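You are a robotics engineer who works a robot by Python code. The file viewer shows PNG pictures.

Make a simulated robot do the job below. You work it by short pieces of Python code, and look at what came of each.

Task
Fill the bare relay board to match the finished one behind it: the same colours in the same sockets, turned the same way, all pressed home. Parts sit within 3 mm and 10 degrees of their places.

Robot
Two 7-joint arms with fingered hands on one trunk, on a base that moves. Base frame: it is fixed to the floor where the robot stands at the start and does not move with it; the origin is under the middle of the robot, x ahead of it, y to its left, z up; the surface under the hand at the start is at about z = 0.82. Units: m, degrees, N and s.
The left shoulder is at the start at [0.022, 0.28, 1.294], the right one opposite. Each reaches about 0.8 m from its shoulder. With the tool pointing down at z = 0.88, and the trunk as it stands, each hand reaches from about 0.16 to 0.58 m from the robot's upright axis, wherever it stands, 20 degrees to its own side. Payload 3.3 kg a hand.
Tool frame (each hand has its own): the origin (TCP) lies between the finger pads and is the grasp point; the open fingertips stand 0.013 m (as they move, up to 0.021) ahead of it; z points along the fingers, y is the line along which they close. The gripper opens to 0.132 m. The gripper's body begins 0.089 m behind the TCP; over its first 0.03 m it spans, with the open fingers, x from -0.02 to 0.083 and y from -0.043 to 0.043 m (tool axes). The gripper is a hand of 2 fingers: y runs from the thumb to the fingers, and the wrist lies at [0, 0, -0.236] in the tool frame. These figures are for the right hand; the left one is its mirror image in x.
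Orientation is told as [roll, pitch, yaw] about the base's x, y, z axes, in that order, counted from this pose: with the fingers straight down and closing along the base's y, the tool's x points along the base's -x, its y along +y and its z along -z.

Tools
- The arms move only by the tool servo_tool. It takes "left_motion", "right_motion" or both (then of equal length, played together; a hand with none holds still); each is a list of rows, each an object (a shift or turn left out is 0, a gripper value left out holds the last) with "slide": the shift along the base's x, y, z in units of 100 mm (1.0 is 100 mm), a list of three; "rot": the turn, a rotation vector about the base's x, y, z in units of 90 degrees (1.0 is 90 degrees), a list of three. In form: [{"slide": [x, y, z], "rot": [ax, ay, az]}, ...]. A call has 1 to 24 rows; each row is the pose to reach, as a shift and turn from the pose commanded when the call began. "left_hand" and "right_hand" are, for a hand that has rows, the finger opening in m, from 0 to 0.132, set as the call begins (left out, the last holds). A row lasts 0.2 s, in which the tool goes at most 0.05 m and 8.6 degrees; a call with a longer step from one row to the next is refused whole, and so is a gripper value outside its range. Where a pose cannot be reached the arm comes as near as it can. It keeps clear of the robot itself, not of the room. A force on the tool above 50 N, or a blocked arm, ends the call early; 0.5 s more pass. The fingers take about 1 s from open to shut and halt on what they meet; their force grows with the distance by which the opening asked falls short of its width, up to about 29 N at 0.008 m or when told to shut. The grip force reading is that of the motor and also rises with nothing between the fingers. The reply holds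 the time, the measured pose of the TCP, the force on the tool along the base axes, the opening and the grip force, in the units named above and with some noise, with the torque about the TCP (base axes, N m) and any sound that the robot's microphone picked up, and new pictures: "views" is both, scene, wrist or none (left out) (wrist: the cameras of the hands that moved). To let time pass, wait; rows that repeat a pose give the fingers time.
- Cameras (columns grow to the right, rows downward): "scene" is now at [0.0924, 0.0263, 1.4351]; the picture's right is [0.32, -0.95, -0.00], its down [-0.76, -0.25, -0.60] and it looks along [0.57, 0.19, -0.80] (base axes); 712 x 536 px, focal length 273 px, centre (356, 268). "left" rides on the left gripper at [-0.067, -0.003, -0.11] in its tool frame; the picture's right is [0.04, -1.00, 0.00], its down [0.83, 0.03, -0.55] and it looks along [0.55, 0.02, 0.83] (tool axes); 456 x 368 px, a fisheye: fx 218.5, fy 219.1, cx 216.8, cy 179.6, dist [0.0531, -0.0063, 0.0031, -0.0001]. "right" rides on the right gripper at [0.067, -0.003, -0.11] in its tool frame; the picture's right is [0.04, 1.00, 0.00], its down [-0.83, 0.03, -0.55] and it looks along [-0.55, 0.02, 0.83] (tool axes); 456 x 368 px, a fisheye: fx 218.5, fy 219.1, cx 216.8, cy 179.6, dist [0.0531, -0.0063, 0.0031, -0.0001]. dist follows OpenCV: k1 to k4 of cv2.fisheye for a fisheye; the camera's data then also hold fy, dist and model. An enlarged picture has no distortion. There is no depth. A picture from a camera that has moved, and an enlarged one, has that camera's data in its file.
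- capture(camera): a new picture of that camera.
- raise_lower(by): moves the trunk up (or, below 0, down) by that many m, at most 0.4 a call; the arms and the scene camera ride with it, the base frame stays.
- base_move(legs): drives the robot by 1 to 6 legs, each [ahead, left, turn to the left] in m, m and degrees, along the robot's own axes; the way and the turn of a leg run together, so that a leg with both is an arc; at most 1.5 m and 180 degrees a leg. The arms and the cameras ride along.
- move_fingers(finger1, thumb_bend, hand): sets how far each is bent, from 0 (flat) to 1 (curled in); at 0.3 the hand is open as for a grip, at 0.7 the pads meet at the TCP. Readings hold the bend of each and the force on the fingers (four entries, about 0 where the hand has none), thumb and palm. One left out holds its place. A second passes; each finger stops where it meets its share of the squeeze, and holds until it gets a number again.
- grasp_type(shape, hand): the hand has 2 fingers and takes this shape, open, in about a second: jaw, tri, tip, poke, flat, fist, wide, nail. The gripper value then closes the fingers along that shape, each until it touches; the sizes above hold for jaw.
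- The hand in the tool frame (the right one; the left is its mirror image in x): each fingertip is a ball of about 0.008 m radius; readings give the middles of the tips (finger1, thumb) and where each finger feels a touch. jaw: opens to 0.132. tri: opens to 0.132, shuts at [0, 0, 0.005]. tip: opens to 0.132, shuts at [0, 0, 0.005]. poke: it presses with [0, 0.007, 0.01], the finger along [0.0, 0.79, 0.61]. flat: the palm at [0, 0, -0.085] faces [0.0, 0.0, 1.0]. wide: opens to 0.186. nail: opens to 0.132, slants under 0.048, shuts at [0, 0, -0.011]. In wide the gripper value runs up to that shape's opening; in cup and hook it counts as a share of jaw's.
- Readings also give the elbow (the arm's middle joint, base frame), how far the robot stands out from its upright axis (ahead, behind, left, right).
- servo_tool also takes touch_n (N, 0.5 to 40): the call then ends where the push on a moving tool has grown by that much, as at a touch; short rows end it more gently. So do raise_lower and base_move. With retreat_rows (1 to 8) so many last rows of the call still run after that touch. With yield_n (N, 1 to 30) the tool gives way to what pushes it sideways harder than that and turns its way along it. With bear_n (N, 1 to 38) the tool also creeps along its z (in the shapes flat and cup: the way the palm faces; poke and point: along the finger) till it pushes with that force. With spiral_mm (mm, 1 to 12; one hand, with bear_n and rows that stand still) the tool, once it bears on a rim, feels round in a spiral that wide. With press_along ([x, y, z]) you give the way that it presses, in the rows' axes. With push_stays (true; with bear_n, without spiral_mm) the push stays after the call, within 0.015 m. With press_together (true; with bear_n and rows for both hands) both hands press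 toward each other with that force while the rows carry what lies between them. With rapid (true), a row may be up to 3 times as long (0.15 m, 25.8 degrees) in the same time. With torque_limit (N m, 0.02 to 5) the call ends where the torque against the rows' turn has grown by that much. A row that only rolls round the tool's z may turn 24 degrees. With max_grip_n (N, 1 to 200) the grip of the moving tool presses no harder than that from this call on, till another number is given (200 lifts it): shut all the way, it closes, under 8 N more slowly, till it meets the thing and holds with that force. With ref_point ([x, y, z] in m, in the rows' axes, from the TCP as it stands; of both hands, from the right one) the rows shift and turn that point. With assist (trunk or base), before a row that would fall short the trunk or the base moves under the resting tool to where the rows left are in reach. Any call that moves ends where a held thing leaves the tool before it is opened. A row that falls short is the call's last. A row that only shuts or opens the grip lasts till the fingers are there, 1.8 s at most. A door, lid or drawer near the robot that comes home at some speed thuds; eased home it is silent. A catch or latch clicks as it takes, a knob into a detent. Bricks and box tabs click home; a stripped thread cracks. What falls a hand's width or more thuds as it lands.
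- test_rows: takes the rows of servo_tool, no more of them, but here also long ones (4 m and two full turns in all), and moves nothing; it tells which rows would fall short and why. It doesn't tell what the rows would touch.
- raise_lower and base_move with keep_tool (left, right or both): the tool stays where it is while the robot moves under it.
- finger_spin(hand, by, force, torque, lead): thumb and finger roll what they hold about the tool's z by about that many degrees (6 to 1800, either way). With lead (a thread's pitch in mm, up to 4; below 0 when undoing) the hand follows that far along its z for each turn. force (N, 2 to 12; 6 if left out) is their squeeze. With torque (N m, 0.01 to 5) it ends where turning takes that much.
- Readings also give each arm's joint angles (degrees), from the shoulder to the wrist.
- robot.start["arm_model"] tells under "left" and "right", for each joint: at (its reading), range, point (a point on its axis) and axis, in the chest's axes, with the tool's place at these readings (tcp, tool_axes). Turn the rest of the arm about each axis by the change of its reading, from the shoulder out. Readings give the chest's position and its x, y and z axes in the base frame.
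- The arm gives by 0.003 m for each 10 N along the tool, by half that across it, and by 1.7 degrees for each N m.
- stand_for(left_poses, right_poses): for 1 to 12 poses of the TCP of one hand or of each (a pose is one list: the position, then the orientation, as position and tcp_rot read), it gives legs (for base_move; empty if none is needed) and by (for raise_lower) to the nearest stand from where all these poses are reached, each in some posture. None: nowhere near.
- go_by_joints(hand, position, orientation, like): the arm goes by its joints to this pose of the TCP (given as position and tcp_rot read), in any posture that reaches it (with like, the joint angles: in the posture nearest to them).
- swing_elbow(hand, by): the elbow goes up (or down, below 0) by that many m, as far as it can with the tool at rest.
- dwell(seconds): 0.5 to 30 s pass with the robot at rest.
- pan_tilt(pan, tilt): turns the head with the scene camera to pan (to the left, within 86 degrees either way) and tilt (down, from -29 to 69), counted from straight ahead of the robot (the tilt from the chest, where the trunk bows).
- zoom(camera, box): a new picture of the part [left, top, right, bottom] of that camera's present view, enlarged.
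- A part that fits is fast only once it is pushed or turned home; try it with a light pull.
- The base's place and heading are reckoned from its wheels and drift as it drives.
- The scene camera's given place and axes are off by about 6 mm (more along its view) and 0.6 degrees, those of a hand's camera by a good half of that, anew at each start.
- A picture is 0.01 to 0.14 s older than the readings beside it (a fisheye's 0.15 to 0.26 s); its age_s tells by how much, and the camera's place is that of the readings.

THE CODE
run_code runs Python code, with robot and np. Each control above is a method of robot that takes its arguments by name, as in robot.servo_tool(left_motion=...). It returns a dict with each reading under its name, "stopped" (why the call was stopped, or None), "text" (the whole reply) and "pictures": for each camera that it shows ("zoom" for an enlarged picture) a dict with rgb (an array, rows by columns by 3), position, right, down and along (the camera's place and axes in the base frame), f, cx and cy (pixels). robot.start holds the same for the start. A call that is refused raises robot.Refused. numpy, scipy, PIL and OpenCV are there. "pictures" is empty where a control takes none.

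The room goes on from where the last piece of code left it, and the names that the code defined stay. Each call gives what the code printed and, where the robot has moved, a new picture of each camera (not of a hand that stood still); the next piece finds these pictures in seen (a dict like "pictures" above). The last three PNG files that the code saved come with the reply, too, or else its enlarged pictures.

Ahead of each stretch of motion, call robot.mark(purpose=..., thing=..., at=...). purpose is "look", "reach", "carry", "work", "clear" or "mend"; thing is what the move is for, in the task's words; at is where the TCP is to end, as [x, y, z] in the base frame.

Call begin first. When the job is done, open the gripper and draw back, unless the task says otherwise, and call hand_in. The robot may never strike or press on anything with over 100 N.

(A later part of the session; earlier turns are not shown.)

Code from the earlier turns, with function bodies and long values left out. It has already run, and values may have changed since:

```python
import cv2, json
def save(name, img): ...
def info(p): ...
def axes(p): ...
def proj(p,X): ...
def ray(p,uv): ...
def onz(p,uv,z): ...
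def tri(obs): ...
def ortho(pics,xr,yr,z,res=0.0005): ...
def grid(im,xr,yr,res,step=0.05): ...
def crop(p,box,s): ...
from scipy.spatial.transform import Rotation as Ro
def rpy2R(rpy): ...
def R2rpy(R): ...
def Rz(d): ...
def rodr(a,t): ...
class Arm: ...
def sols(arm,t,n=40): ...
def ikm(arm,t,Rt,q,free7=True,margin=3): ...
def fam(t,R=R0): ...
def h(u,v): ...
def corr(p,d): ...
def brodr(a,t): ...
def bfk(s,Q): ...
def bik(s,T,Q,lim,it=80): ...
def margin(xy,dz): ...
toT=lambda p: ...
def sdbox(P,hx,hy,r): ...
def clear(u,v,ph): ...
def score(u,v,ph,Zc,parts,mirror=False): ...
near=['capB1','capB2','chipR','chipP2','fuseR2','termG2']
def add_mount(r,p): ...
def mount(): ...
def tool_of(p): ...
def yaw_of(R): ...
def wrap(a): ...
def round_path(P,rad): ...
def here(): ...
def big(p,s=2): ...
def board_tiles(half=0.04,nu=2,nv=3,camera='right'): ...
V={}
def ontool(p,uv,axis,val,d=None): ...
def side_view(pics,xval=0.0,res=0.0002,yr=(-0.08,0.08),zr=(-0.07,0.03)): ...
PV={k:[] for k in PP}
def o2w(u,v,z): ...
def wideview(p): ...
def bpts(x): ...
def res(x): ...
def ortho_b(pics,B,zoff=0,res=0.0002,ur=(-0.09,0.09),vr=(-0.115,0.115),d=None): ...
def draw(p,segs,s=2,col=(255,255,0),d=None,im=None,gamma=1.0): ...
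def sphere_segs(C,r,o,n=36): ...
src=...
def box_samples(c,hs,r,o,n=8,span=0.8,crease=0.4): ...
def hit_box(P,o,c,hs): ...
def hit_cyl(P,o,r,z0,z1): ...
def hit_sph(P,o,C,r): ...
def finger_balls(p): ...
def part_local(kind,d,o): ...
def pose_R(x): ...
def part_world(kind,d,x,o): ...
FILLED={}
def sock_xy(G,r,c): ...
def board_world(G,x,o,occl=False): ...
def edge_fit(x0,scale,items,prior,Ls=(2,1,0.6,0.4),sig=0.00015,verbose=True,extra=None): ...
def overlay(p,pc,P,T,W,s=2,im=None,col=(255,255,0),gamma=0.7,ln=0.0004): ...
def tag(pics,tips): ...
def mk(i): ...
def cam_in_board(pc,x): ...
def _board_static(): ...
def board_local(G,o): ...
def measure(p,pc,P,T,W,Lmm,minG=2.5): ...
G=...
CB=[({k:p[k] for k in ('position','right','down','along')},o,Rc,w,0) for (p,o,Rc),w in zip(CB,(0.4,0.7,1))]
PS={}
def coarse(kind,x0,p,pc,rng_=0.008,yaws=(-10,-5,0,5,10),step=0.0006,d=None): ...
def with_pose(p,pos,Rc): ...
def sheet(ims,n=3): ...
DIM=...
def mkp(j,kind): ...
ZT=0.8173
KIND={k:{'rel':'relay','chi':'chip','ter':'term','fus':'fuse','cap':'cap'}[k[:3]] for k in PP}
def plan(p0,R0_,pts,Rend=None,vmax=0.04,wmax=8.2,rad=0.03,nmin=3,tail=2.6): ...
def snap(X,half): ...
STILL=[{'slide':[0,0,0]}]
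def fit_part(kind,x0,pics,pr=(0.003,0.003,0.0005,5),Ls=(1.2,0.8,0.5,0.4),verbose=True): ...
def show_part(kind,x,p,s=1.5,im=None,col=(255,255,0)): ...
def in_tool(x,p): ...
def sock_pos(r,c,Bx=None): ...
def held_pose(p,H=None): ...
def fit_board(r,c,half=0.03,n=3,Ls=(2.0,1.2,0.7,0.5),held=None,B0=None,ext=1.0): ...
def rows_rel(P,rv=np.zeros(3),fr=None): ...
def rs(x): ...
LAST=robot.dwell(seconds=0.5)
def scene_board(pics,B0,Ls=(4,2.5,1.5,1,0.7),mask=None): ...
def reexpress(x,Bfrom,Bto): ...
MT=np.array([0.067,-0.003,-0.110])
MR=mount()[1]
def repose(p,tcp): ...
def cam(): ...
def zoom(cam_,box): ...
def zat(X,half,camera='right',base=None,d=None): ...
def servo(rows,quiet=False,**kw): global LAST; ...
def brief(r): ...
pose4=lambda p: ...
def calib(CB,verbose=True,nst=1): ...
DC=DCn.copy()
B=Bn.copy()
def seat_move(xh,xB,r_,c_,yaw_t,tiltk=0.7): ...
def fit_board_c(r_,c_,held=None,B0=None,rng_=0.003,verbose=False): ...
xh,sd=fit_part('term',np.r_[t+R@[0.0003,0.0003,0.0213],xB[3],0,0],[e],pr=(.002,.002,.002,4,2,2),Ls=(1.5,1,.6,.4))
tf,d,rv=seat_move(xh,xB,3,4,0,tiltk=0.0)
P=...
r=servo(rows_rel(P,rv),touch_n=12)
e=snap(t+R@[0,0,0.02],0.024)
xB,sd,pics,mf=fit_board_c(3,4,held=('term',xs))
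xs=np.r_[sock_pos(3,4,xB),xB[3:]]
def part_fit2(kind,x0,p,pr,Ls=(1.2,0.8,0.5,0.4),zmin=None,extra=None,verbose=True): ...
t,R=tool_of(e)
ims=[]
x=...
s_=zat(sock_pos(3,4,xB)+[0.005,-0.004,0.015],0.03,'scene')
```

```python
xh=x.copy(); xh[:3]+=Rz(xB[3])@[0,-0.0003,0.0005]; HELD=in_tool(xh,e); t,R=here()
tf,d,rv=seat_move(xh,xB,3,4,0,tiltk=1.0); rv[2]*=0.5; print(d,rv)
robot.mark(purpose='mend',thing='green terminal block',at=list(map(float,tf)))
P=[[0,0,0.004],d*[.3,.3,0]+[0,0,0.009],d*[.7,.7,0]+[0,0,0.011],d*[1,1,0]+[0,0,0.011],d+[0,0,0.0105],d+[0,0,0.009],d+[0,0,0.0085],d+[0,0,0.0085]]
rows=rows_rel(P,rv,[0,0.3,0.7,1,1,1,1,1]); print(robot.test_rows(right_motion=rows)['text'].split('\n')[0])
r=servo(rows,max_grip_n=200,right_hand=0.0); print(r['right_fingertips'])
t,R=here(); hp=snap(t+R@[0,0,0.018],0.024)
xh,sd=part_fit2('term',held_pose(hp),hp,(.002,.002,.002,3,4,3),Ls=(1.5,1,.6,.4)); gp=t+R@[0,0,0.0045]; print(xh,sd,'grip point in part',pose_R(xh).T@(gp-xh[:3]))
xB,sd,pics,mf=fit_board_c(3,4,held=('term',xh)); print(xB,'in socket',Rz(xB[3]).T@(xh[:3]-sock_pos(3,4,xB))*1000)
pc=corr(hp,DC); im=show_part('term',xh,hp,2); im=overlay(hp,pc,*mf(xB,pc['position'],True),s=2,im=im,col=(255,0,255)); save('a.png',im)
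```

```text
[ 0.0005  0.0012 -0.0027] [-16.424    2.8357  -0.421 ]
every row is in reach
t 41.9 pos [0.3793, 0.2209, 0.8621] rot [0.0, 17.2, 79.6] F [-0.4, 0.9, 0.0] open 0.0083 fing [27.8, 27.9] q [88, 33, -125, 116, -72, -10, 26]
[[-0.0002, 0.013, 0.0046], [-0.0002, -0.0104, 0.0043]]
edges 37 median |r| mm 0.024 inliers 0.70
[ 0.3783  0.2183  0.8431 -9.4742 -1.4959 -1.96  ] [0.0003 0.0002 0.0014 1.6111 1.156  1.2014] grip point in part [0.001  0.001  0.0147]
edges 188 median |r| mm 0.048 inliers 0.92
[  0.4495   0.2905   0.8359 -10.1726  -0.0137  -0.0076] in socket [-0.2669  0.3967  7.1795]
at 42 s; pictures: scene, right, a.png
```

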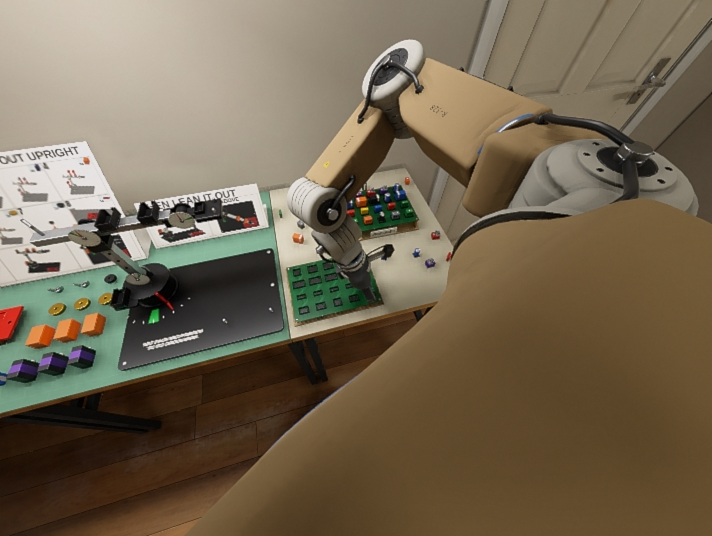

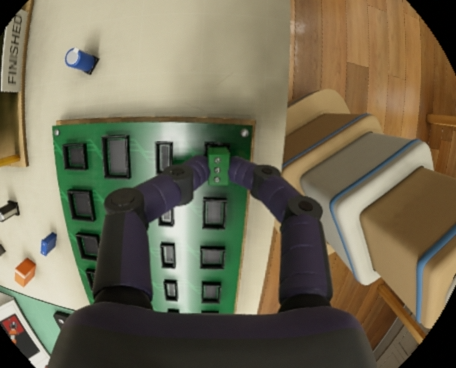

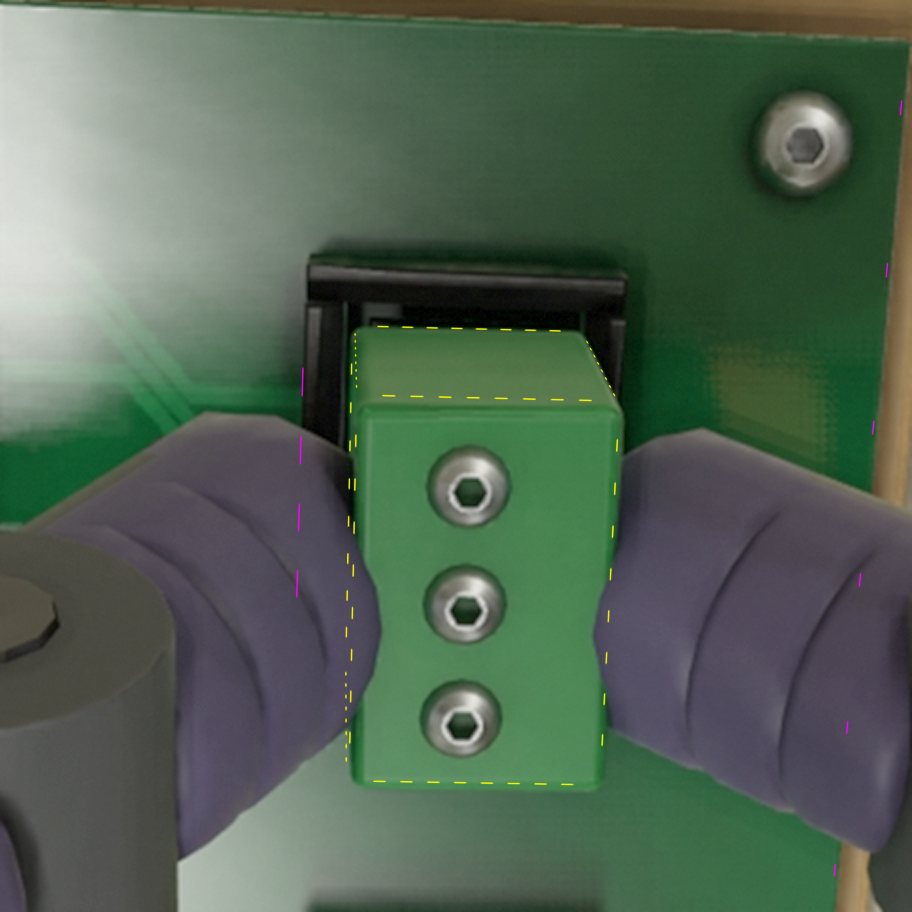

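```python
tf,d,rv=seat_move(xh,xB,3,4,0,tiltk=0.0); rv*=0; print(d)
robot.mark(purpose='work',thing='green terminal block',at=list(map(float,tf)))
P=[np.r_[d[:2],z] for z in np.arange(-0.0007,d[2]-0.009,-0.0017)]
r=servo(rows_rel(P,rv),touch_n=12); print(r['right_fingertips'])
t,R=here(); e=snap(t+R@[0,0,0.02],0.024)
xB,sd,pics,mf=fit_board_c(3,4,held=('term',xh)); print(xB,'tool - socket',(t-sock_pos(3,4,xB))*1000)
xs=np.r_[sock_pos(3,4,xB),xB[3:]]
save('a.png',show_part('term',xs,e,2))
```

```text
[ 0.0002 -0.0004 -0.0072]
t 44.3 pos [0.381, 0.2212, 0.8545] rot [0.0, 17.2, 79.7] F [0.6, -1.1, 2.9] open 0.0084 fing [29.4, 29.8] q [87, 33, -125, 114, -72, -10, 25]
   > heard: snap
   > stopped in row 10 (right hand): the force on the tool changed by as much as was asked; the commanded pose now lies on the row's line, as far along as the tool got
[[-0.0002, 0.013, 0.0046], [-0.0002, -0.0104, 0.0043]]
edges 194 median |r| mm 0.046 inliers 0.91
[  0.4507   0.2916   0.8362 -10.0978  -0.0241  -0.007 ] tool - socket [ 1.1686  2.3492 18.3056]
at 44 s; pictures: scene, right, a.png
```

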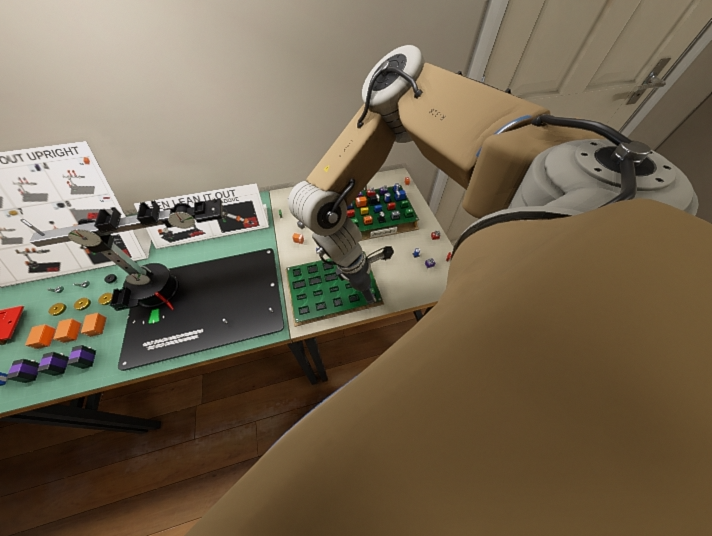

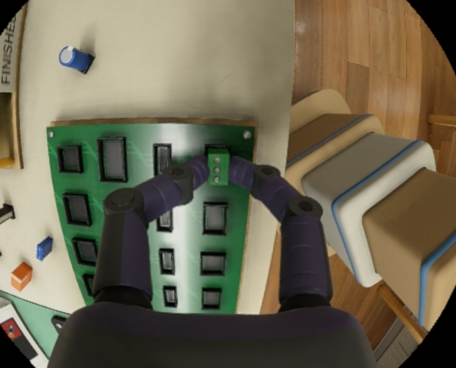

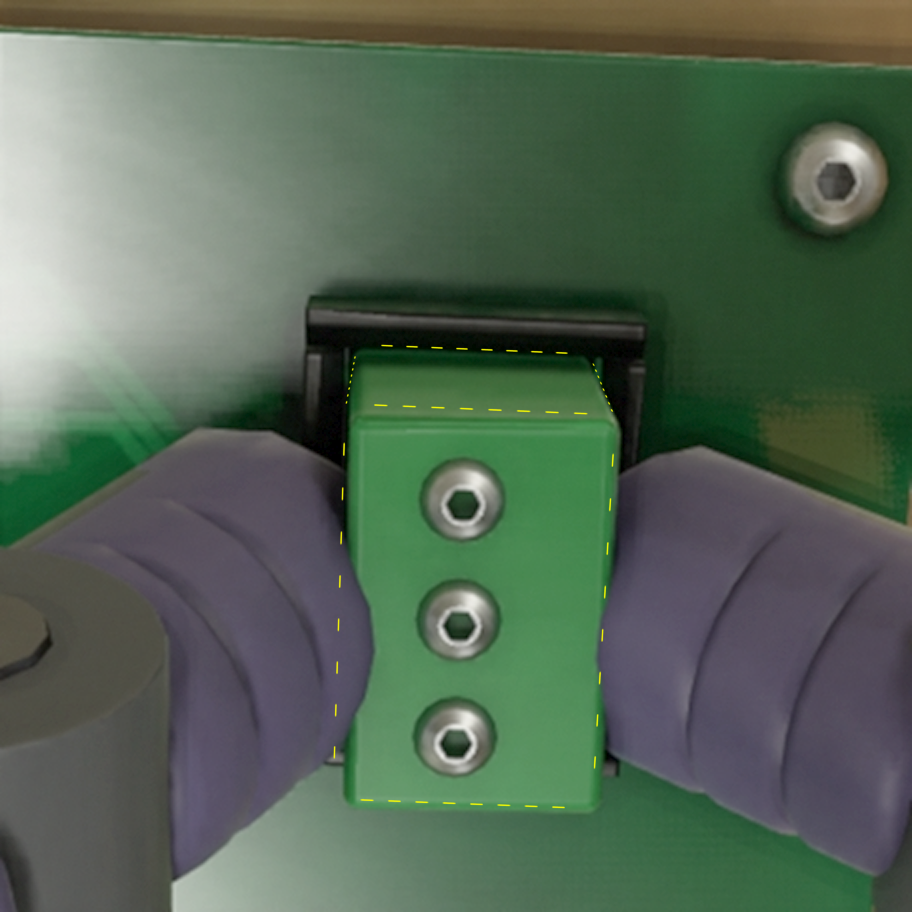

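```python
r=servo(STILL*4,bear_n=1,press_along=[0,0,1]); print(r['right_fingertips'])
t,R=here(); e=snap(t+R@[0,0,0.02],0.024)
xB,sd,pics,mf=fit_board_c(3,4,held=('term',xs)); print(xB,'tool - socket',(t-sock_pos(3,4,xB))*1000)
xs=np.r_[sock_pos(3,4,xB),xB[3:]]
save('a.png',show_part('term',xs,e,2))
```

```text
t 45.3 pos [0.381, 0.2211, 0.8549] rot [0.1, 17.2, 79.7] F [-0.3, -0.6, -1.9] open 0.0083 fing [28.4, 28.1] q [87, 33, -125, 114, -72, -10, 25]
[[-0.0002, 0.013, 0.0046], [-0.0002, -0.0104, 0.0043]]
edges 195 median |r| mm 0.051 inliers 0.89
[  0.4508   0.2915   0.8358 -10.095   -0.0887   0.0409] tool - socket [ 1.0316  2.2923 18.9397]
at 45 s; pictures: scene, a.png
```

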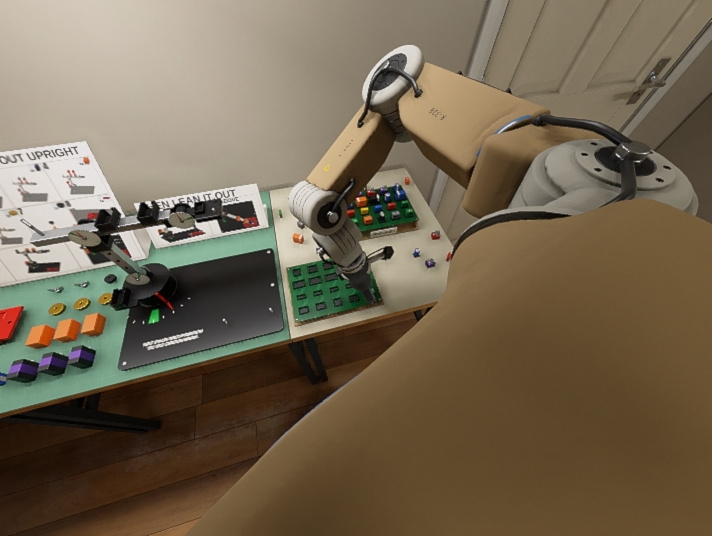

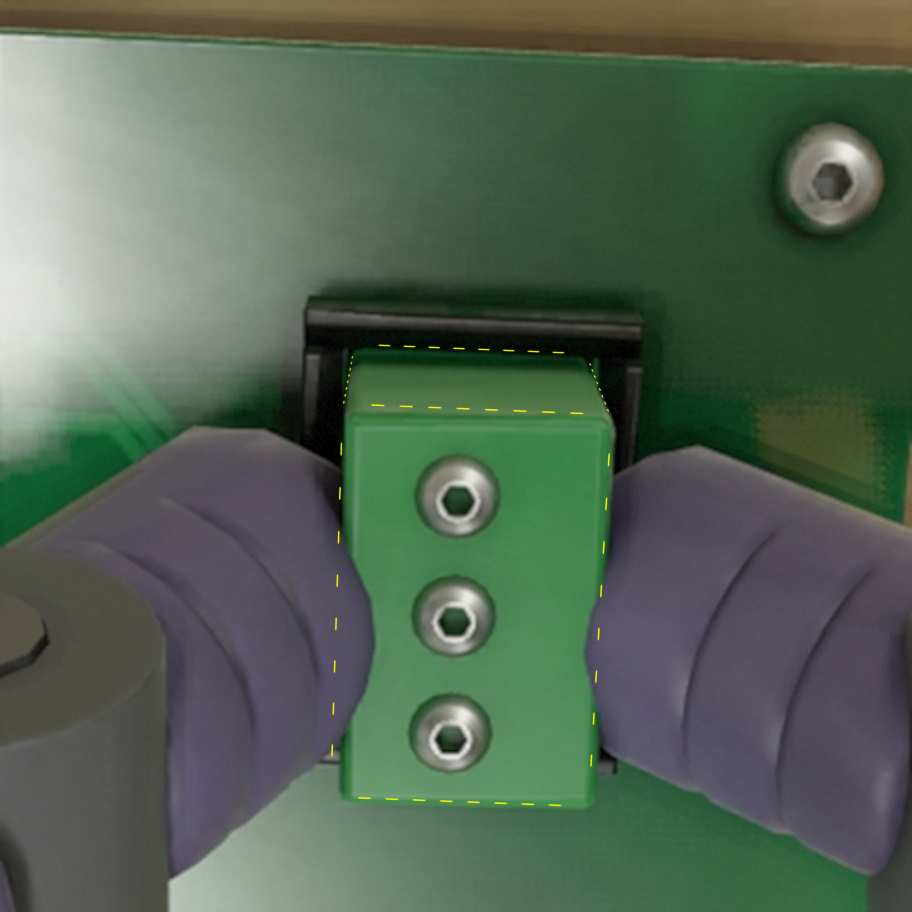

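```python
src4=r'''
def repose(p,tcp):
    if p is None: return None
    R=axes(p).T@MR.T; p['position']=0.5*(np.asarray(tcp,float)+R@MT+np.asarray(p['position'])); return p
def plan(p0,R0_,pts,Rend=None,vmax=0.04,wmax=8.2,rad=0.02,nmin=3,tail=2.6,nmax=24):
    y0=yaw_of(R0_); D=round_path([list(p0)+[0]]+[list(p) for p in pts],rad)
    d=np.diff(D,axis=0); ds=np.linalg.norm(d[:,:3],axis=1)
    vm=np.where(np.abs(d[:,2])>0.8*ds,min(vmax,0.016),vmax)     # slower where it goes straight up or down
    c=np.r_[0,np.cumsum(np.maximum(np.maximum(ds/vm,np.abs(d[:,3])/wmax),1e-9))]
    n=int(max(nmin,np.ceil(c[-1]+tail)))
    if n>nmax:
        if c[-1]+1.2>nmax: return None
        n=nmax
    k=np.arange(1,n+1); lo,hi=0,50
    for _ in range(50):
        s=(lo+hi)/2; v=np.minimum(1,s*np.minimum(1.5*(k-0.4),(n-k+0.5)**1.3))
        if v.sum()>c[-1]: hi=s
        else: lo=s
    cs=np.cumsum(v)/v.sum()*c[-1]; W=np.stack([np.interp(cs,c,D[:,j]) for j in range(4)],1)
    Re=rpy2R([0,0,y0+D[-1,3]]) if Rend is None else Rend
    fix=Ro.from_matrix((Rz(D[-1,3])@R0_).T@Re).as_rotvec(); rows=[]; prev=np.zeros(3)
    hz=np.r_[0,np.cumsum(np.linalg.norm(d[:,:2],axis=1))]; fr=np.interp(cs,c,hz/hz[-1]) if hz[-1]>0.02 else cs/c[-1]
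    for w,f in zip(W,fr):
        R=Rz(w[3])@R0_@Ro.from_rotvec(fix*f).as_matrix()
        rows.append({'slide':[float(x) for x in (w[:3]-p0)*10],'rot':[float(x) for x in Ro.from_matrix(R@R0_.T).as_rotvec(degrees=True)/90]})
    return rows
def run_path(ptsf,lead=0,wm=(13,8.2),**kw):
    """ptsf(p0,yaw0) gives the via points"""
    pk={k:kw.pop(k) for k in ('vmax','rad','Rend') if k in kw}
    p0,Rn=here(); pts=ptsf(p0,yaw_of(Rn))
    for w in wm:
        rows=plan(p0,Rn,pts,wmax=w,nmax=24-lead,**pk)
        if rows is None: continue
        rows=STILL*lead+rows; tx=robot.test_rows(right_motion=rows)['text']
        if not tx.startswith('every row'): print(tx); return None
        try: return servo(rows,**kw)
        except robot.Refused as ex: print('refused',w,ex)
    return None
WID=dict(term=0.013,chip=0.018,fuse=0.007,cap=0.015,relay=0.016); TOP=dict(term=0.0215,chip=0.0235,fuse=0.020,cap=0.0255,relay=0.025)
GH=dict(term=0.0182,chip=0.0168,fuse=0.0175,cap=0.0215,relay=0.022)
TYAW={(0,1):180,(1,1):180,(1,3):180,(1,4):180,(0,4):-90,(3,2):90}
NAME=dict(relB1='blue relay',relB2='blue relay',relK='black relay',relO='orange relay',chipP1='purple chip',chipP2='purple chip',chipR='red chip',termG1='green terminal block',termG2='green terminal block',termO='orange terminal block',termS='grey terminal block',fuseY='yellow fuse',fuseG='green fuse',fuseB='blue fuse',fuseR1='red fuse',fuseR2='red fuse',capK1='black capacitor',capK2='black capacitor',capB1='blue capacitor',capB2='blue capacitor')
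ST={}
def reach(k,yaw_pick,release=None,via=(),zup=0.897,hov=0.020):
    """yaw_pick is unwrapped against the present yaw"""
    kind=KIND[k]; ST.update(k=k,kind=kind); tg=np.r_[PS[k][:2],ZT+TOP[kind]+0.0135+hov]
    robot.mark(purpose='reach',thing=NAME[k],at=[float(v) for v in (*PS[k][:2],ZT+GH[kind]+0.0055)])
    def f(p0,y0):
        y0=ST.get('yaw',y0)+wrap(y0-ST.get('yaw',y0)); dy=yaw_pick-y0
        Q=[np.r_[p0[:2],max(zup,p0[2]+0.005)]]+[np.array(v,float) for v in via]+[np.r_[tg[:2],max(zup-0.005,tg[2]+0.015)]]
        s=np.r_[0,np.cumsum(np.linalg.norm(np.diff(np.array(Q)[:,:2],axis=0),axis=1))]
        return [(*q,dy*a/s[-1]) for q,a in zip(Q,s)]+[(*tg,dy)]
    r=run_path(f,lead=2 if release else 0,**({'right_hand':release} if release else {}))
    if r is not None: ST['yaw']=yaw_pick
    return r
def see_part(rng_=0.005,yaws=(-6,-3,0,3,6)):
    k,kind=ST['k'],ST['kind']; p=snap(PS[k][:3]+[0,0,0.011],0.024); x0=PS[k].copy(); x0[2]=ZT
    x0=coarse(kind,x0,p,corr(p,DC),rng_,yaws,0.0005)
    x,sd=part_fit2(kind,x0,p,(.003,.003,.0008,5),Ls=(1.2,.8,.5,.4)); ST['x']=x; ST['hov']=p
    print('part',x,'sd',(sd[:3]*1000).round(2),sd[3].round(2),'moved',((x-PS[k])[:3]*1000).round(1)); return show_part(kind,x,p)
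def descend(dy_part=0.0):
    kind=ST['kind']; x=ST['x']; p0,Rn=here(); tg=x[:3]+Rz(x[3])@[0,dy_part,GH[kind]+0.0052]
    dy=(x[3]+90-yaw_of(Rn)+90)%180-90; ST['yaw']+=dy
    r=servo(plan(p0,Rn,[(*tg[:2],p0[2]-0.014,dy),(*tg,dy)],rad=0.01,tail=2.0),right_hand=WID[kind]+0.009)
    t,R=here(); p=snap(t+R@[0,0,0.013],0.024); x0=x.copy(); x0[:3]+=t-tg
    x0=coarse(kind,x0,p,corr(p,DC),0.002,(0,),0.0004)
    x2,sd=part_fit2(kind,x0,p,(.002,.002,.0006,1.5),Ls=(1.0,.6,.4)); g=Rz(x2[3]).T@(t+R@[0,0,0.0052]-x2[:3]); ST.update(x2=x2,g=g,pre=p)
    print('tips in part mm',(g*1000).round(2),'yaw off',round((x2[3]+90-yaw_of(R)+90)%180-90,2),'table',x2[2].round(4)); return show_part(kind,x2,p)
def fit_held(x0,p,gy=None,pr=(.0015,.0015,.0015,3,2.5,2.5),zmin=None,gz=None):
    t,R=tool_of(p); tips=np.array(LAST['right_fingertips']); gp=t+R@np.array([0,tips[:,1].mean(),tips[:,2].mean()]); gy=ST['g'][1] if gy is None else gy
    def ex(x):
        g=pose_R(x).T@(gp-x[:3]); return np.array([(g[1]-gy)/0.0003,g[0]/0.0005]+([(g[2]-gz[0])/gz[1]] if gz else []))
    x,sd=part_fit2(ST['kind'],x0,p,pr,Ls=(1.5,1.0,.6,.4),zmin=zmin,extra=ex); g=pose_R(x).T@(gp-x[:3])
    print('held',x.round(4),'sd',(sd[:3]*1000).round(2),sd[3:].round(1),'tips in part',(g*1000).round(2)); return x,g
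def grip(n=200):
    global HELD
    r=servo(STILL,right_hand=0.0,max_grip_n=n); t,R=here(); p=snap(t+R@[0,0,0.012],0.024)
    x0=held_pose(p,in_tool(np.r_[ST['x2'],0,0],ST['pre'])); x0[2]+=0.003; x0[:2]+=(t+R@[0,np.mean(np.array(r['right_fingertips'])[:,1]),0]-x0[:3])@R[:,1]*R[:2,1]
    x,g=fit_held(x0,p,gz=(ST['g'][2]-0.003,0.001)); HELD=in_tool(x,p); ST['g2']=g; return show_part(ST['kind'],x,p)
def carry(r_,c_,rot,via=(),zup=0.90,gap=0.0095):
    """rot: about how far the part turns (its sign picks the way round)"""
    ST.update(rc=(r_,c_),ty=TYAW.get((r_,c_),0)); p=cam(); xp=held_pose(p); t,R=here()
    dy=B[3]+ST['ty']-xp[3]; per=180 if ST['kind']=='fuse' else 360; dy=rot+(dy-rot+per/2)%per-per/2
    if ST['kind']=='fuse': ST['ty']=round(wrap(xp[3]+dy-B[3])/180)*180
    Re=rpy2R([0,0,yaw_of(R)+dy]); tg=sock_pos(r_,c_)+[0,0,gap]-Re@HELD[0]
    robot.mark(purpose='carry',thing=NAME[ST['k']],at=[float(v) for v in tg-[0,0,gap]])
    def f(p0,y0):
        Q=[np.r_[p0[:2],zup-0.005]]+[np.array(v,float) for v in via]+[np.r_[tg[:2],0.905]]
        s=np.r_[0,np.cumsum(np.linalg.norm(np.diff(np.array(Q)[:,:2],axis=0),axis=1))]
        return [(*q,dy*a/s[-1]) for q,a in zip(Q,s)]+[(*tg,dy)]
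    r=run_path(f)
    if r is not None: ST['yaw']+=dy
    return r
def see_place(wait=True):
    global LAST,HELD
    if wait: LAST=robot.dwell(seconds=0.5)
    r_,c_=ST['rc']; kind=ST['kind']; t,R=here(); p=snap(t+R@[0,0,0.016],0.024)
    xh,g=fit_held(held_pose(p),p,gz=(ST['g2'][2],0.0007)); HELD=in_tool(xh,p)
    xB,sd,pics,mf=fit_board_c(r_,c_,held=(kind,xh)); ST.update(xh=xh,xB=xB,hp=p,pics=pics)
    CB.append((pose4(p),)+cam_in_board(corr(p,DC),xB)+(1,STAND))
    print('board',xB.round(4),'sd',(sd[:3]*1000).round(2),'| in socket mm',(Rz(xB[3]).T@(xh[:3]-sock_pos(r_,c_,xB))*1000).round(2),'turn',round(wrap(xh[3]-xB[3]-ST['ty']),2))
    pc=corr(p,DC); im=show_part(kind,xh,p,2); im=overlay(p,pc,*mf(xB,pc['position'],True),s=2,im=im,col=(255,0,255))
    S=sock_pos(r_,c_,xB); Rb=pose_R(xB); a,b=G[kind+'a'],G[kind+'b']
    for e,z,col in ((0,0.0001,(0,255,255)),(G['ot'],G['H'],(255,128,0))):
        Cn=[S+Rb@[sa*(a+e),sb*(b+e),z] for sa,sb in ((1,1),(1,-1),(-1,-1),(-1,1))]
        for i in range(4):
            for f0,f1 in ((0,.12),(.88,1)): im=draw(p,[(Cn[i]+(Cn[(i+1)%4]-Cn[i])*f0,Cn[i]+(Cn[(i+1)%4]-Cn[i])*f1)],2,col,None,im)
    return im
def press(n=12,tiltk=0.0,off=(0,0)):
    r_,c_=ST['rc']; tf,d,rv=seat_move(ST['xh'],ST['xB'],r_,c_,ST['ty'],tiltk=tiltk); d[:2]+=Rz(ST['xB'][3])[:2,:2]@np.array(off); ST['yaw']+=rv[2]
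    robot.mark(purpose='work',thing=NAME[ST['k']],at=[float(v) for v in tf]); print('move mm',(d*1000).round(2),'turn',rv.round(2))
    zs=[-0.0006,-0.0014]+list(np.arange(-0.0028,d[2]-0.009,-0.0019)); fr=[0.7]+[1]*(len(zs)-1)
    return servo(rows_rel([np.r_[d[:2]*f,z] for z,f in zip(zs,fr)],rv,fr),touch_n=n)
def pull(): return servo(STILL*3,bear_n=1,press_along=[0,0,1])
def see_seat():
    r_,c_=ST['rc']; kind=ST['kind']; t,R=here(); p=snap(t+R@[0,0,0.014],0.024)
    xB,sd,pics,mf=fit_board_c(r_,c_,held=(kind,held_pose(p)),B0=ST['xB']); S=sock_pos(r_,c_,xB)
    print('by the grip, in socket mm',(Rz(xB[3]).T@(held_pose(p)[:3]-S)*1000).round(2),'tips',LAST['right_fingertips'])
    return show_part(kind,np.r_[S,xB[3]+ST['ty'],0,0],p)
'''
open('act.py','w').write(src4); exec(src4); STAND=0
# near parts again with the new calibration
b3=[p for p in V['v3'] if p is not None][0]; off3=0.5*(np.array([0.347,0.0483,0.8853])-tool_of(b3)[0])
for k in near:
    p=dict(PV[k][1]); p['position']=p['position']+off3; x0=coarse(KIND[k],PS[k]+[0,0,0.001,0],p,corr(p,DC),0.004,(0,),0.0004)
    x,sd=part_fit2(KIND[k],x0,p,(.003,.003,.003,3),verbose=False); print(k,x,sd[2]); PS[k]=x
c3=corr(b3,DC); print('board z in that view',(c3['position']+off3-axes(c3).T@CB[2][2].T@CB[2][1]))
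```

```text
capB1 [  0.4767   0.123    0.8176 -41.9263] 0.0007079577126724772
capB2 [  0.4441   0.0354   0.8192 -10.7331] 0.0009240571124664818
chipR [  0.4776  -0.0537   0.8184 -19.3637] 0.0009858797898695813
chipP2 [  0.3992   0.0195   0.819  172.2853] 0.0008785950142994613
fuseR2 [ 0.3951 -0.0394  0.8187 42.1612] 0.001004938201409355
termG2 [  0.3486   0.0457   0.8191 234.1364] 0.0009349593626153702
board z in that view [0.4499 0.2909 0.8359]
at 45 s; pictures: none, as the robot has not moved
```

```python
ZT=0.8187; B=np.array([0.4501,0.2918,0.8362,-10.17])
for k in near: PS[k][2]=ZT
FILLED[(3,4)]='termG2'; ST['yaw']=79.7
r=reach('chipP2',PS['chipP2'][3]-270,release=0.019)
if r is None:
    robot.mark(purpose='clear',thing='green terminal block',at=[0.385,0.17,0.9])
    r=run_path(lambda p0,y0:[(*p0[:2],0.897,0),(0.386,0.165,0.90,-35)],lead=2,wm=(7,),right_hand=0.019); ST['yaw']-=35
    r=reach('chipP2',PS['chipP2'][3]-270,zup=0.89)
if r is not None: save('a.png',see_part())
```

```text
refused 13 row 6 steps farther than a row can; nothing moved
t 48.7 pos [0.3865, 0.1644, 0.9015] rot [0.1, -0.2, 44.6] F [-0.4, -0.1, -0.2] open 0.0186 fing [0.0, 0.0] q [95, 71, -122, 132, -67, -17, 36]
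refused 13 row 3 steps farther than a row can; nothing moved
t 53.1 pos [0.4, 0.0204, 0.8763] rot [-0.1, 0.0, -97.7] F [0.3, 0.3, 0.7] open 0.0186 fing [0.0, 0.1] q [90, 97, -119, 114, -62, -11, 137]
edges 49 median |r| mm 0.062 inliers 0.96
part [  0.3989   0.0201   0.8181 172.8709] sd [0.12 0.27 0.62] 0.75 moved [-0.3  0.6 -0.6]
at 53 s; pictures: scene, right, a.png
```

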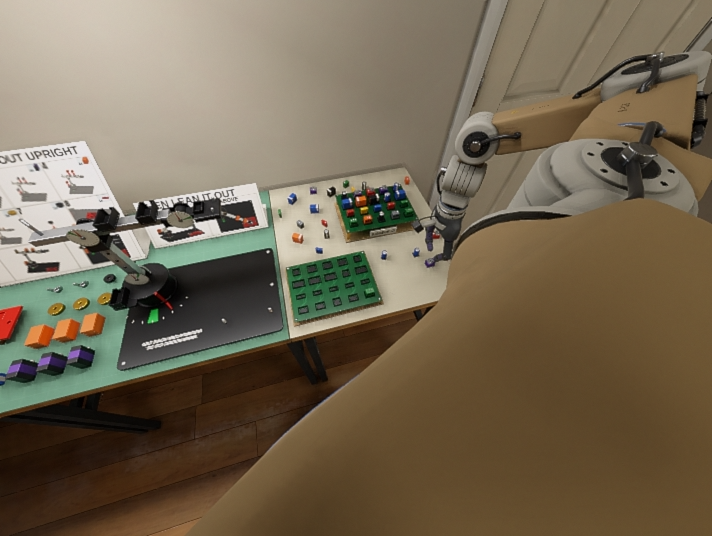

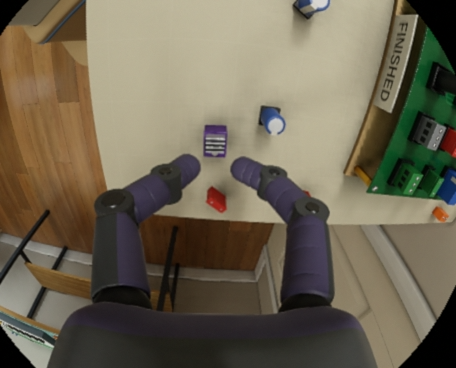

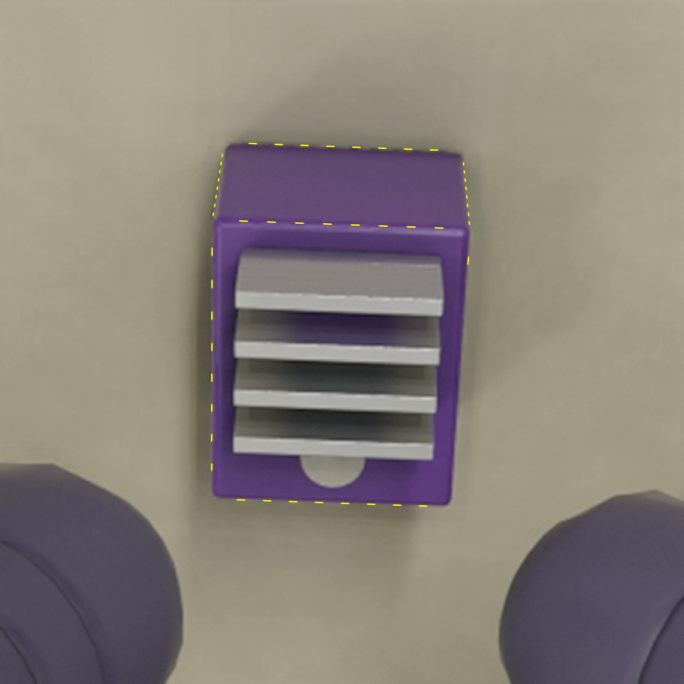

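```python
src=src.replace("W=W*~hit_box(P,o,[0,-0.0025,hh+0.0042],np.array([0.0085,0.0075,0.004]))","W=W*~hit_box(P,o,[0,-0.0032,hh+0.0042],np.array([0.0074,0.0062,0.004]))")
i0=src.index('def part_local'); i1=src.index('def pose_R'); exec(src[i0:i1])
src4=src4.replace("wm=(13,8.2)","wm=(8.4,)"); i0=src4.index('def run_path'); i1=src4.index('WID=dict'); exec(src4[i0:i1])
a=descend()
ok=abs(ST['g'][2]-GH['chip'])<0.001 and abs(ST['g'][1])<0.0012
ims=[a]
if ok: ims.append(grip()); print(LAST['right_fingertips'],LAST.get('right_touch'))
save('a.png',sheet(ims,2))
```

```text
t 55.2 pos [0.3974, 0.0209, 0.8392] rot [-0.2, 0.0, -97.3] F [0.0, -0.3, -0.6] open 0.0268 fing [0.0, 0.0] q [85, 92, -125, 110, -51, -12, 135]
edges 56 median |r| mm 0.038 inliers 0.98
tips in part mm [ 0.77 -0.86 16.32] yaw off 0.17 table 0.8181
t 56.4 pos [0.3978, 0.0209, 0.8395] rot [-0.2, 0.0, -97.3] F [-0.2, -0.5, -0.4] open 0.0149 fing [26.4, 26.4] q [85, 92, -125, 110, -51, -12, 135]
edges 42 median |r| mm 0.081 inliers 0.83
held [  0.398    0.02     0.8209 173.0252  -1.1673  -0.7526] sd [0.36 0.32 0.48] [1.4 1.2 1.2] tips in part [-0.34 -0.67 15.34]
[[-0.0003, 0.0145, 0.0041], [0.0003, -0.013, 0.0031]] [[-0.0001, 0.0098, 0.0045], [0.0001, -0.0077, 0.0045]]
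at 56 s; pictures: scene, right, a.png
```

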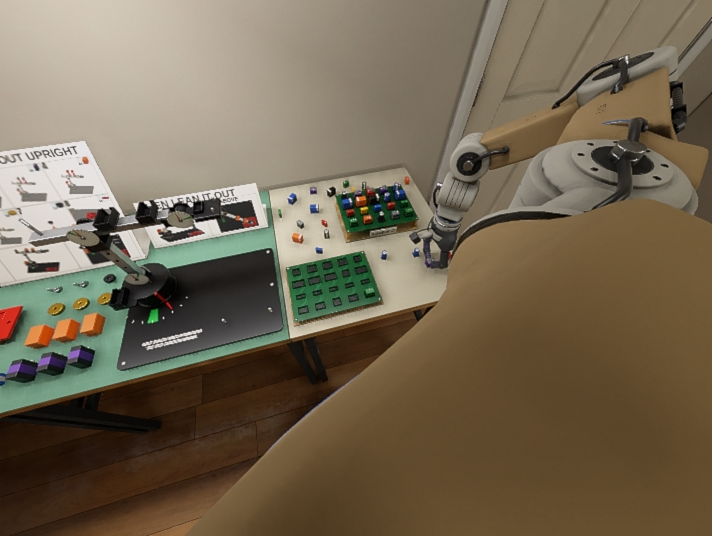

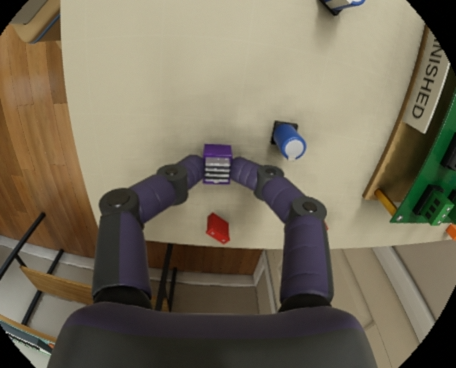

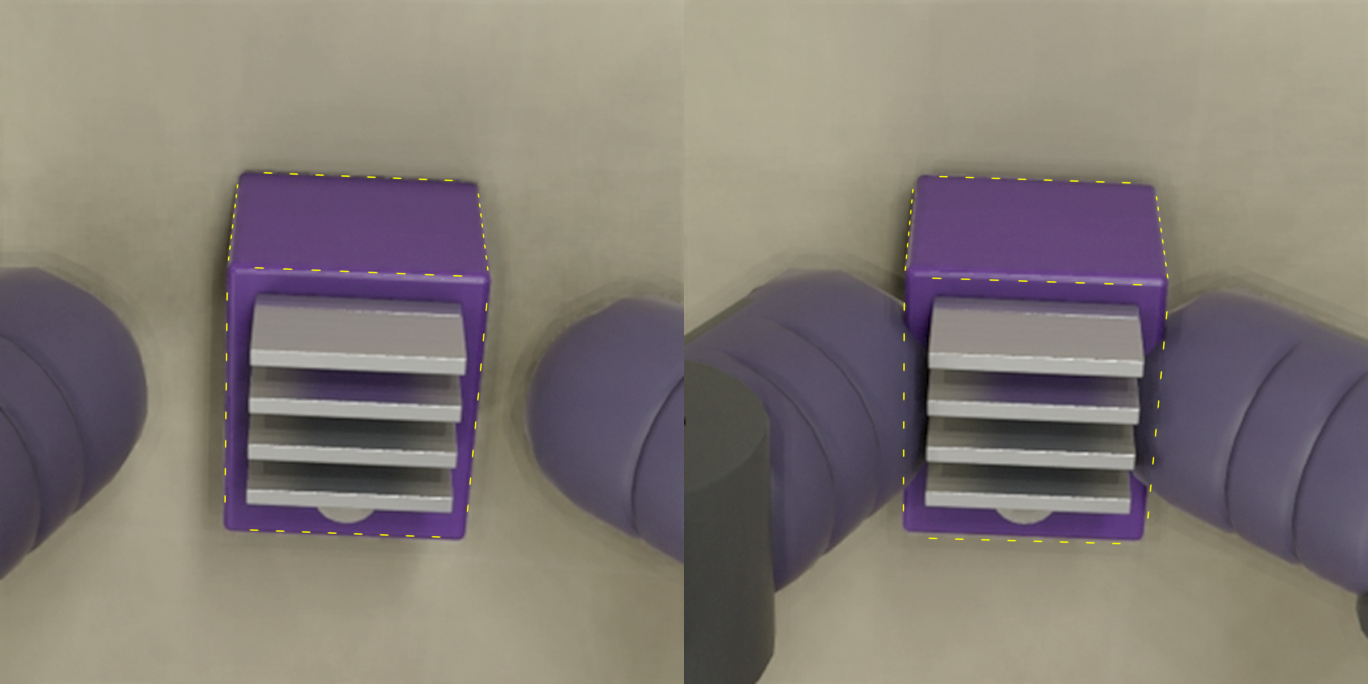

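```python
t,R=here(); p1=snap(t+R@[0,0,0.012],0.024)
def img_shift(p,q,X,half=0.009):
    """shift of the patch round tool point X between two hand pictures, in mm across the view"""
    out=[]
    for z in (p,q):
        t,R=tool_of(z); pc=corr(z,DC); A=axes(pc); g=np.arange(-half,half,0.00005); Gd=(t+R@X)+g[:,None,None]*A[1]+g[None,:,None]*A[0]*0.6
        uv=(proj(pc,Gd)-0.5).astype(np.float32); im=cv2.remap(z['rgb'].astype(np.float32).mean(2),uv[...,0],uv[...,1],cv2.INTER_CUBIC); out.append(im)
    (dx,dy),resp=cv2.phaseCorrelate(out[0],out[1],cv2.createHanningWindow(out[0].shape[::-1],cv2.CV_32F)); return round(dx*0.03,2),round(dy*0.05,2),round(resp,2)
print('on closing',img_shift(ST['pre'],p1,[0,0,0.005]))
LAST=robot.dwell(seconds=1.0); brief(LAST); print(LAST['right_fingertips']); t,R=here(); p2=snap(t+R@[0,0,0.012],0.024)
print('in 1 s',img_shift(p1,p2,[0,0,0.005]))
x0=held_pose(p2,in_tool(np.r_[ST['x2'],0,0],ST['pre'])); x0[2]+=0.0006
x,g=fit_held(x0,p2,gz=(0.017,0.0015)); HELD=in_tool(x,p2); ST['g2']=g; save('a.png',show_part('chip',x,p2,2))
```

```text
on closing (0.0, 0.76, 0.11)
t 57.4 pos [0.3978, 0.0209, 0.8395] rot [-0.2, 0.0, -97.3] F [0.0, 0.4, 0.0] open 0.0148 fing [26.6, 26.6] q [85, 92, -125, 110, -51, -12, 135]
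[[-0.0005, 0.0132, 0.0056], [0.0003, -0.013, 0.0031]]
in 1 s (0.0, 0.09, 0.11)
edges 41 median |r| mm 0.034 inliers 1.00
held [  0.398    0.0192   0.8199 172.5313   0.6931  -0.7559] sd [0.33 0.31 0.43] [1.3 1.1 1.2] tips in part [ 0.45 -0.98 15.7 ]
at 57 s; pictures: scene, a.png
```

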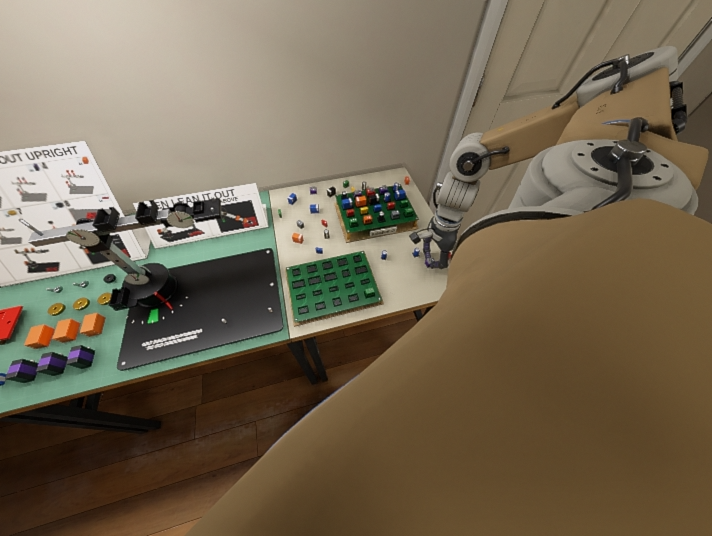

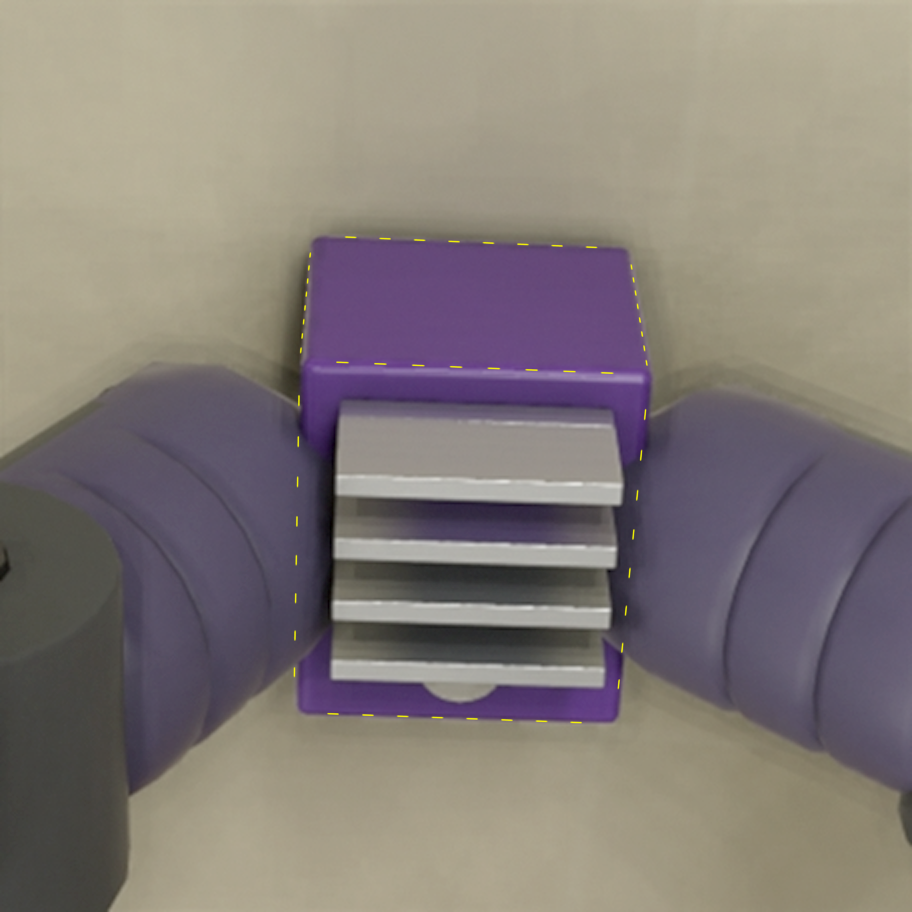

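```python
src5=r'''
def run_path(ptsf,lead=0,wm=(8.4,10,11.5,13),**kw):
    pk={k:kw.pop(k) for k in ('vmax','rad','Rend') if k in kw}
    p0,Rn=here(); pts=ptsf(p0,yaw_of(Rn))
    for w in wm:
        rows=plan(p0,Rn,pts,wmax=w,nmax=99,**pk)
        if len(rows)+lead>24: continue
        rows=STILL*lead+rows; tx=robot.test_rows(right_motion=rows)['text']
        if not tx.startswith('every row'): print(tx); return None
        if w>8.5: kw['rapid']=True
        return servo(rows,**kw)
    print('too many rows'); return None
def fit_held(x0,p,gy=None,pr=(.0015,.0015,.0015,3,2.5,2.5),zmin=None,gz=None):
    t,R=tool_of(p); gp=t+R@np.array([0,0,0.0045]); gy=ST['g'][1] if gy is None else gy
    def ex(x):
        g=pose_R(x).T@(gp-x[:3]); return np.array([(g[1]-gy)/0.0003,g[0]/0.0012]+([(g[2]-gz[0])/gz[1]] if gz else []))
    x,sd=part_fit2(ST['kind'],x0,p,pr,Ls=(1.5,1.0,.6,.4),zmin=zmin,extra=ex); g=pose_R(x).T@(gp-x[:3])
    print('held',x.round(4),'sd',(sd[:3]*1000).round(2),sd[3:].round(1),'tips in part',(g*1000).round(2)); return x,g
def grip(n=200):
    global HELD
    r=servo(STILL,right_hand=0.0,max_grip_n=n); t,R=here(); p=snap(t+R@[0,0,0.012],0.024); kind=ST['kind']; pc=corr(p,DC); best=None
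    im=cv2.GaussianBlur((255*(p['rgb']/255.)**0.7).astype(np.float32),(0,0),2); gx_=cv2.Sobel(im,cv2.CV_32F,1,0)/8; gy_=cv2.Sobel(im,cv2.CV_32F,0,1)/8
    xa=held_pose(p,in_tool(np.r_[ST['x2'],0,0],ST['pre'])); xa[:2]+=((t-xa[:3])@R[:,1])*R[:2,1]
    P,T,W=part_world(kind,DIM[kind],xa,pc['position']); m=(W>0.3)&~hit_sph(P,pc['position'],finger_balls(p),0.009); P,T=P[m],T[m]
    Dd=np.array([R[:,1]*a+[0,0,b] for a in np.arange(-0.0015,0.0016,0.00025) for b in np.arange(0,0.0051,0.0004)])
    tt=proj(pc,P+T*1e-4)-proj(pc,P); tt/=np.linalg.norm(tt,axis=1)[:,None]; uv=(proj(pc,P[None]+Dd[:,None])-0.5).astype(np.float32)
    s=np.sqrt(np.linalg.norm(-cv2.remap(gx_,uv[...,0],uv[...,1],1)*tt[None,:,1,None]+cv2.remap(gy_,uv[...,0],uv[...,1],1)*tt[None,:,0,None],axis=2)).mean(1)
    dd=Dd[s.argmax()]; xa[:3]+=dd
    x,g=fit_held(xa,p,gz=(ST['g'][2]+0.0007-dd[2],0.001)); HELD=in_tool(x,p); ST['g2']=g; ST['post']=p; return show_part(kind,x,p)
'''
open('act2.py','w').write(src5); exec(src5)
x,g=fit_held(x,p2,gz=(0.016,0.0015)); HELD=in_tool(x,p2); ST['g2']=g
r=carry(0,3,177)
if r is not None: save('a.png',see_place())
```

```text
edges 41 median |r| mm 0.015 inliers 1.00
held [  0.398    0.0192   0.82   172.532    0.7404  -1.2458] sd [0.32 0.31 0.43] [1.3 1.1 1.1] tips in part [ 0.62 -0.93 15.42]
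t 62.3 pos [0.4987, 0.241, 0.8659] rot [0.4, 0.0, 80.0] F [-0.6, 0.4, -0.2] open 0.0148 fing [26.8, 26.9] q [87, 49, -115, 96, -62, -5, -8]
edges 39 median |r| mm 0.044 inliers 0.92
held [  0.4987   0.2419   0.8457 -10.1115   0.0895  -0.785 ] sd [0.33 0.31 0.38] [1.3 1.4 1.1] tips in part [ 0.67 -0.86 15.14]
edges 177 median |r| mm 0.058 inliers 0.86
board [  0.4498   0.293    0.8357 -10.1124  -0.033   -0.1583] sd [0.06 0.11 0.12] | in socket mm [0.09 0.28 9.84] turn 0.0
at 63 s; pictures: scene, right, a.png
```

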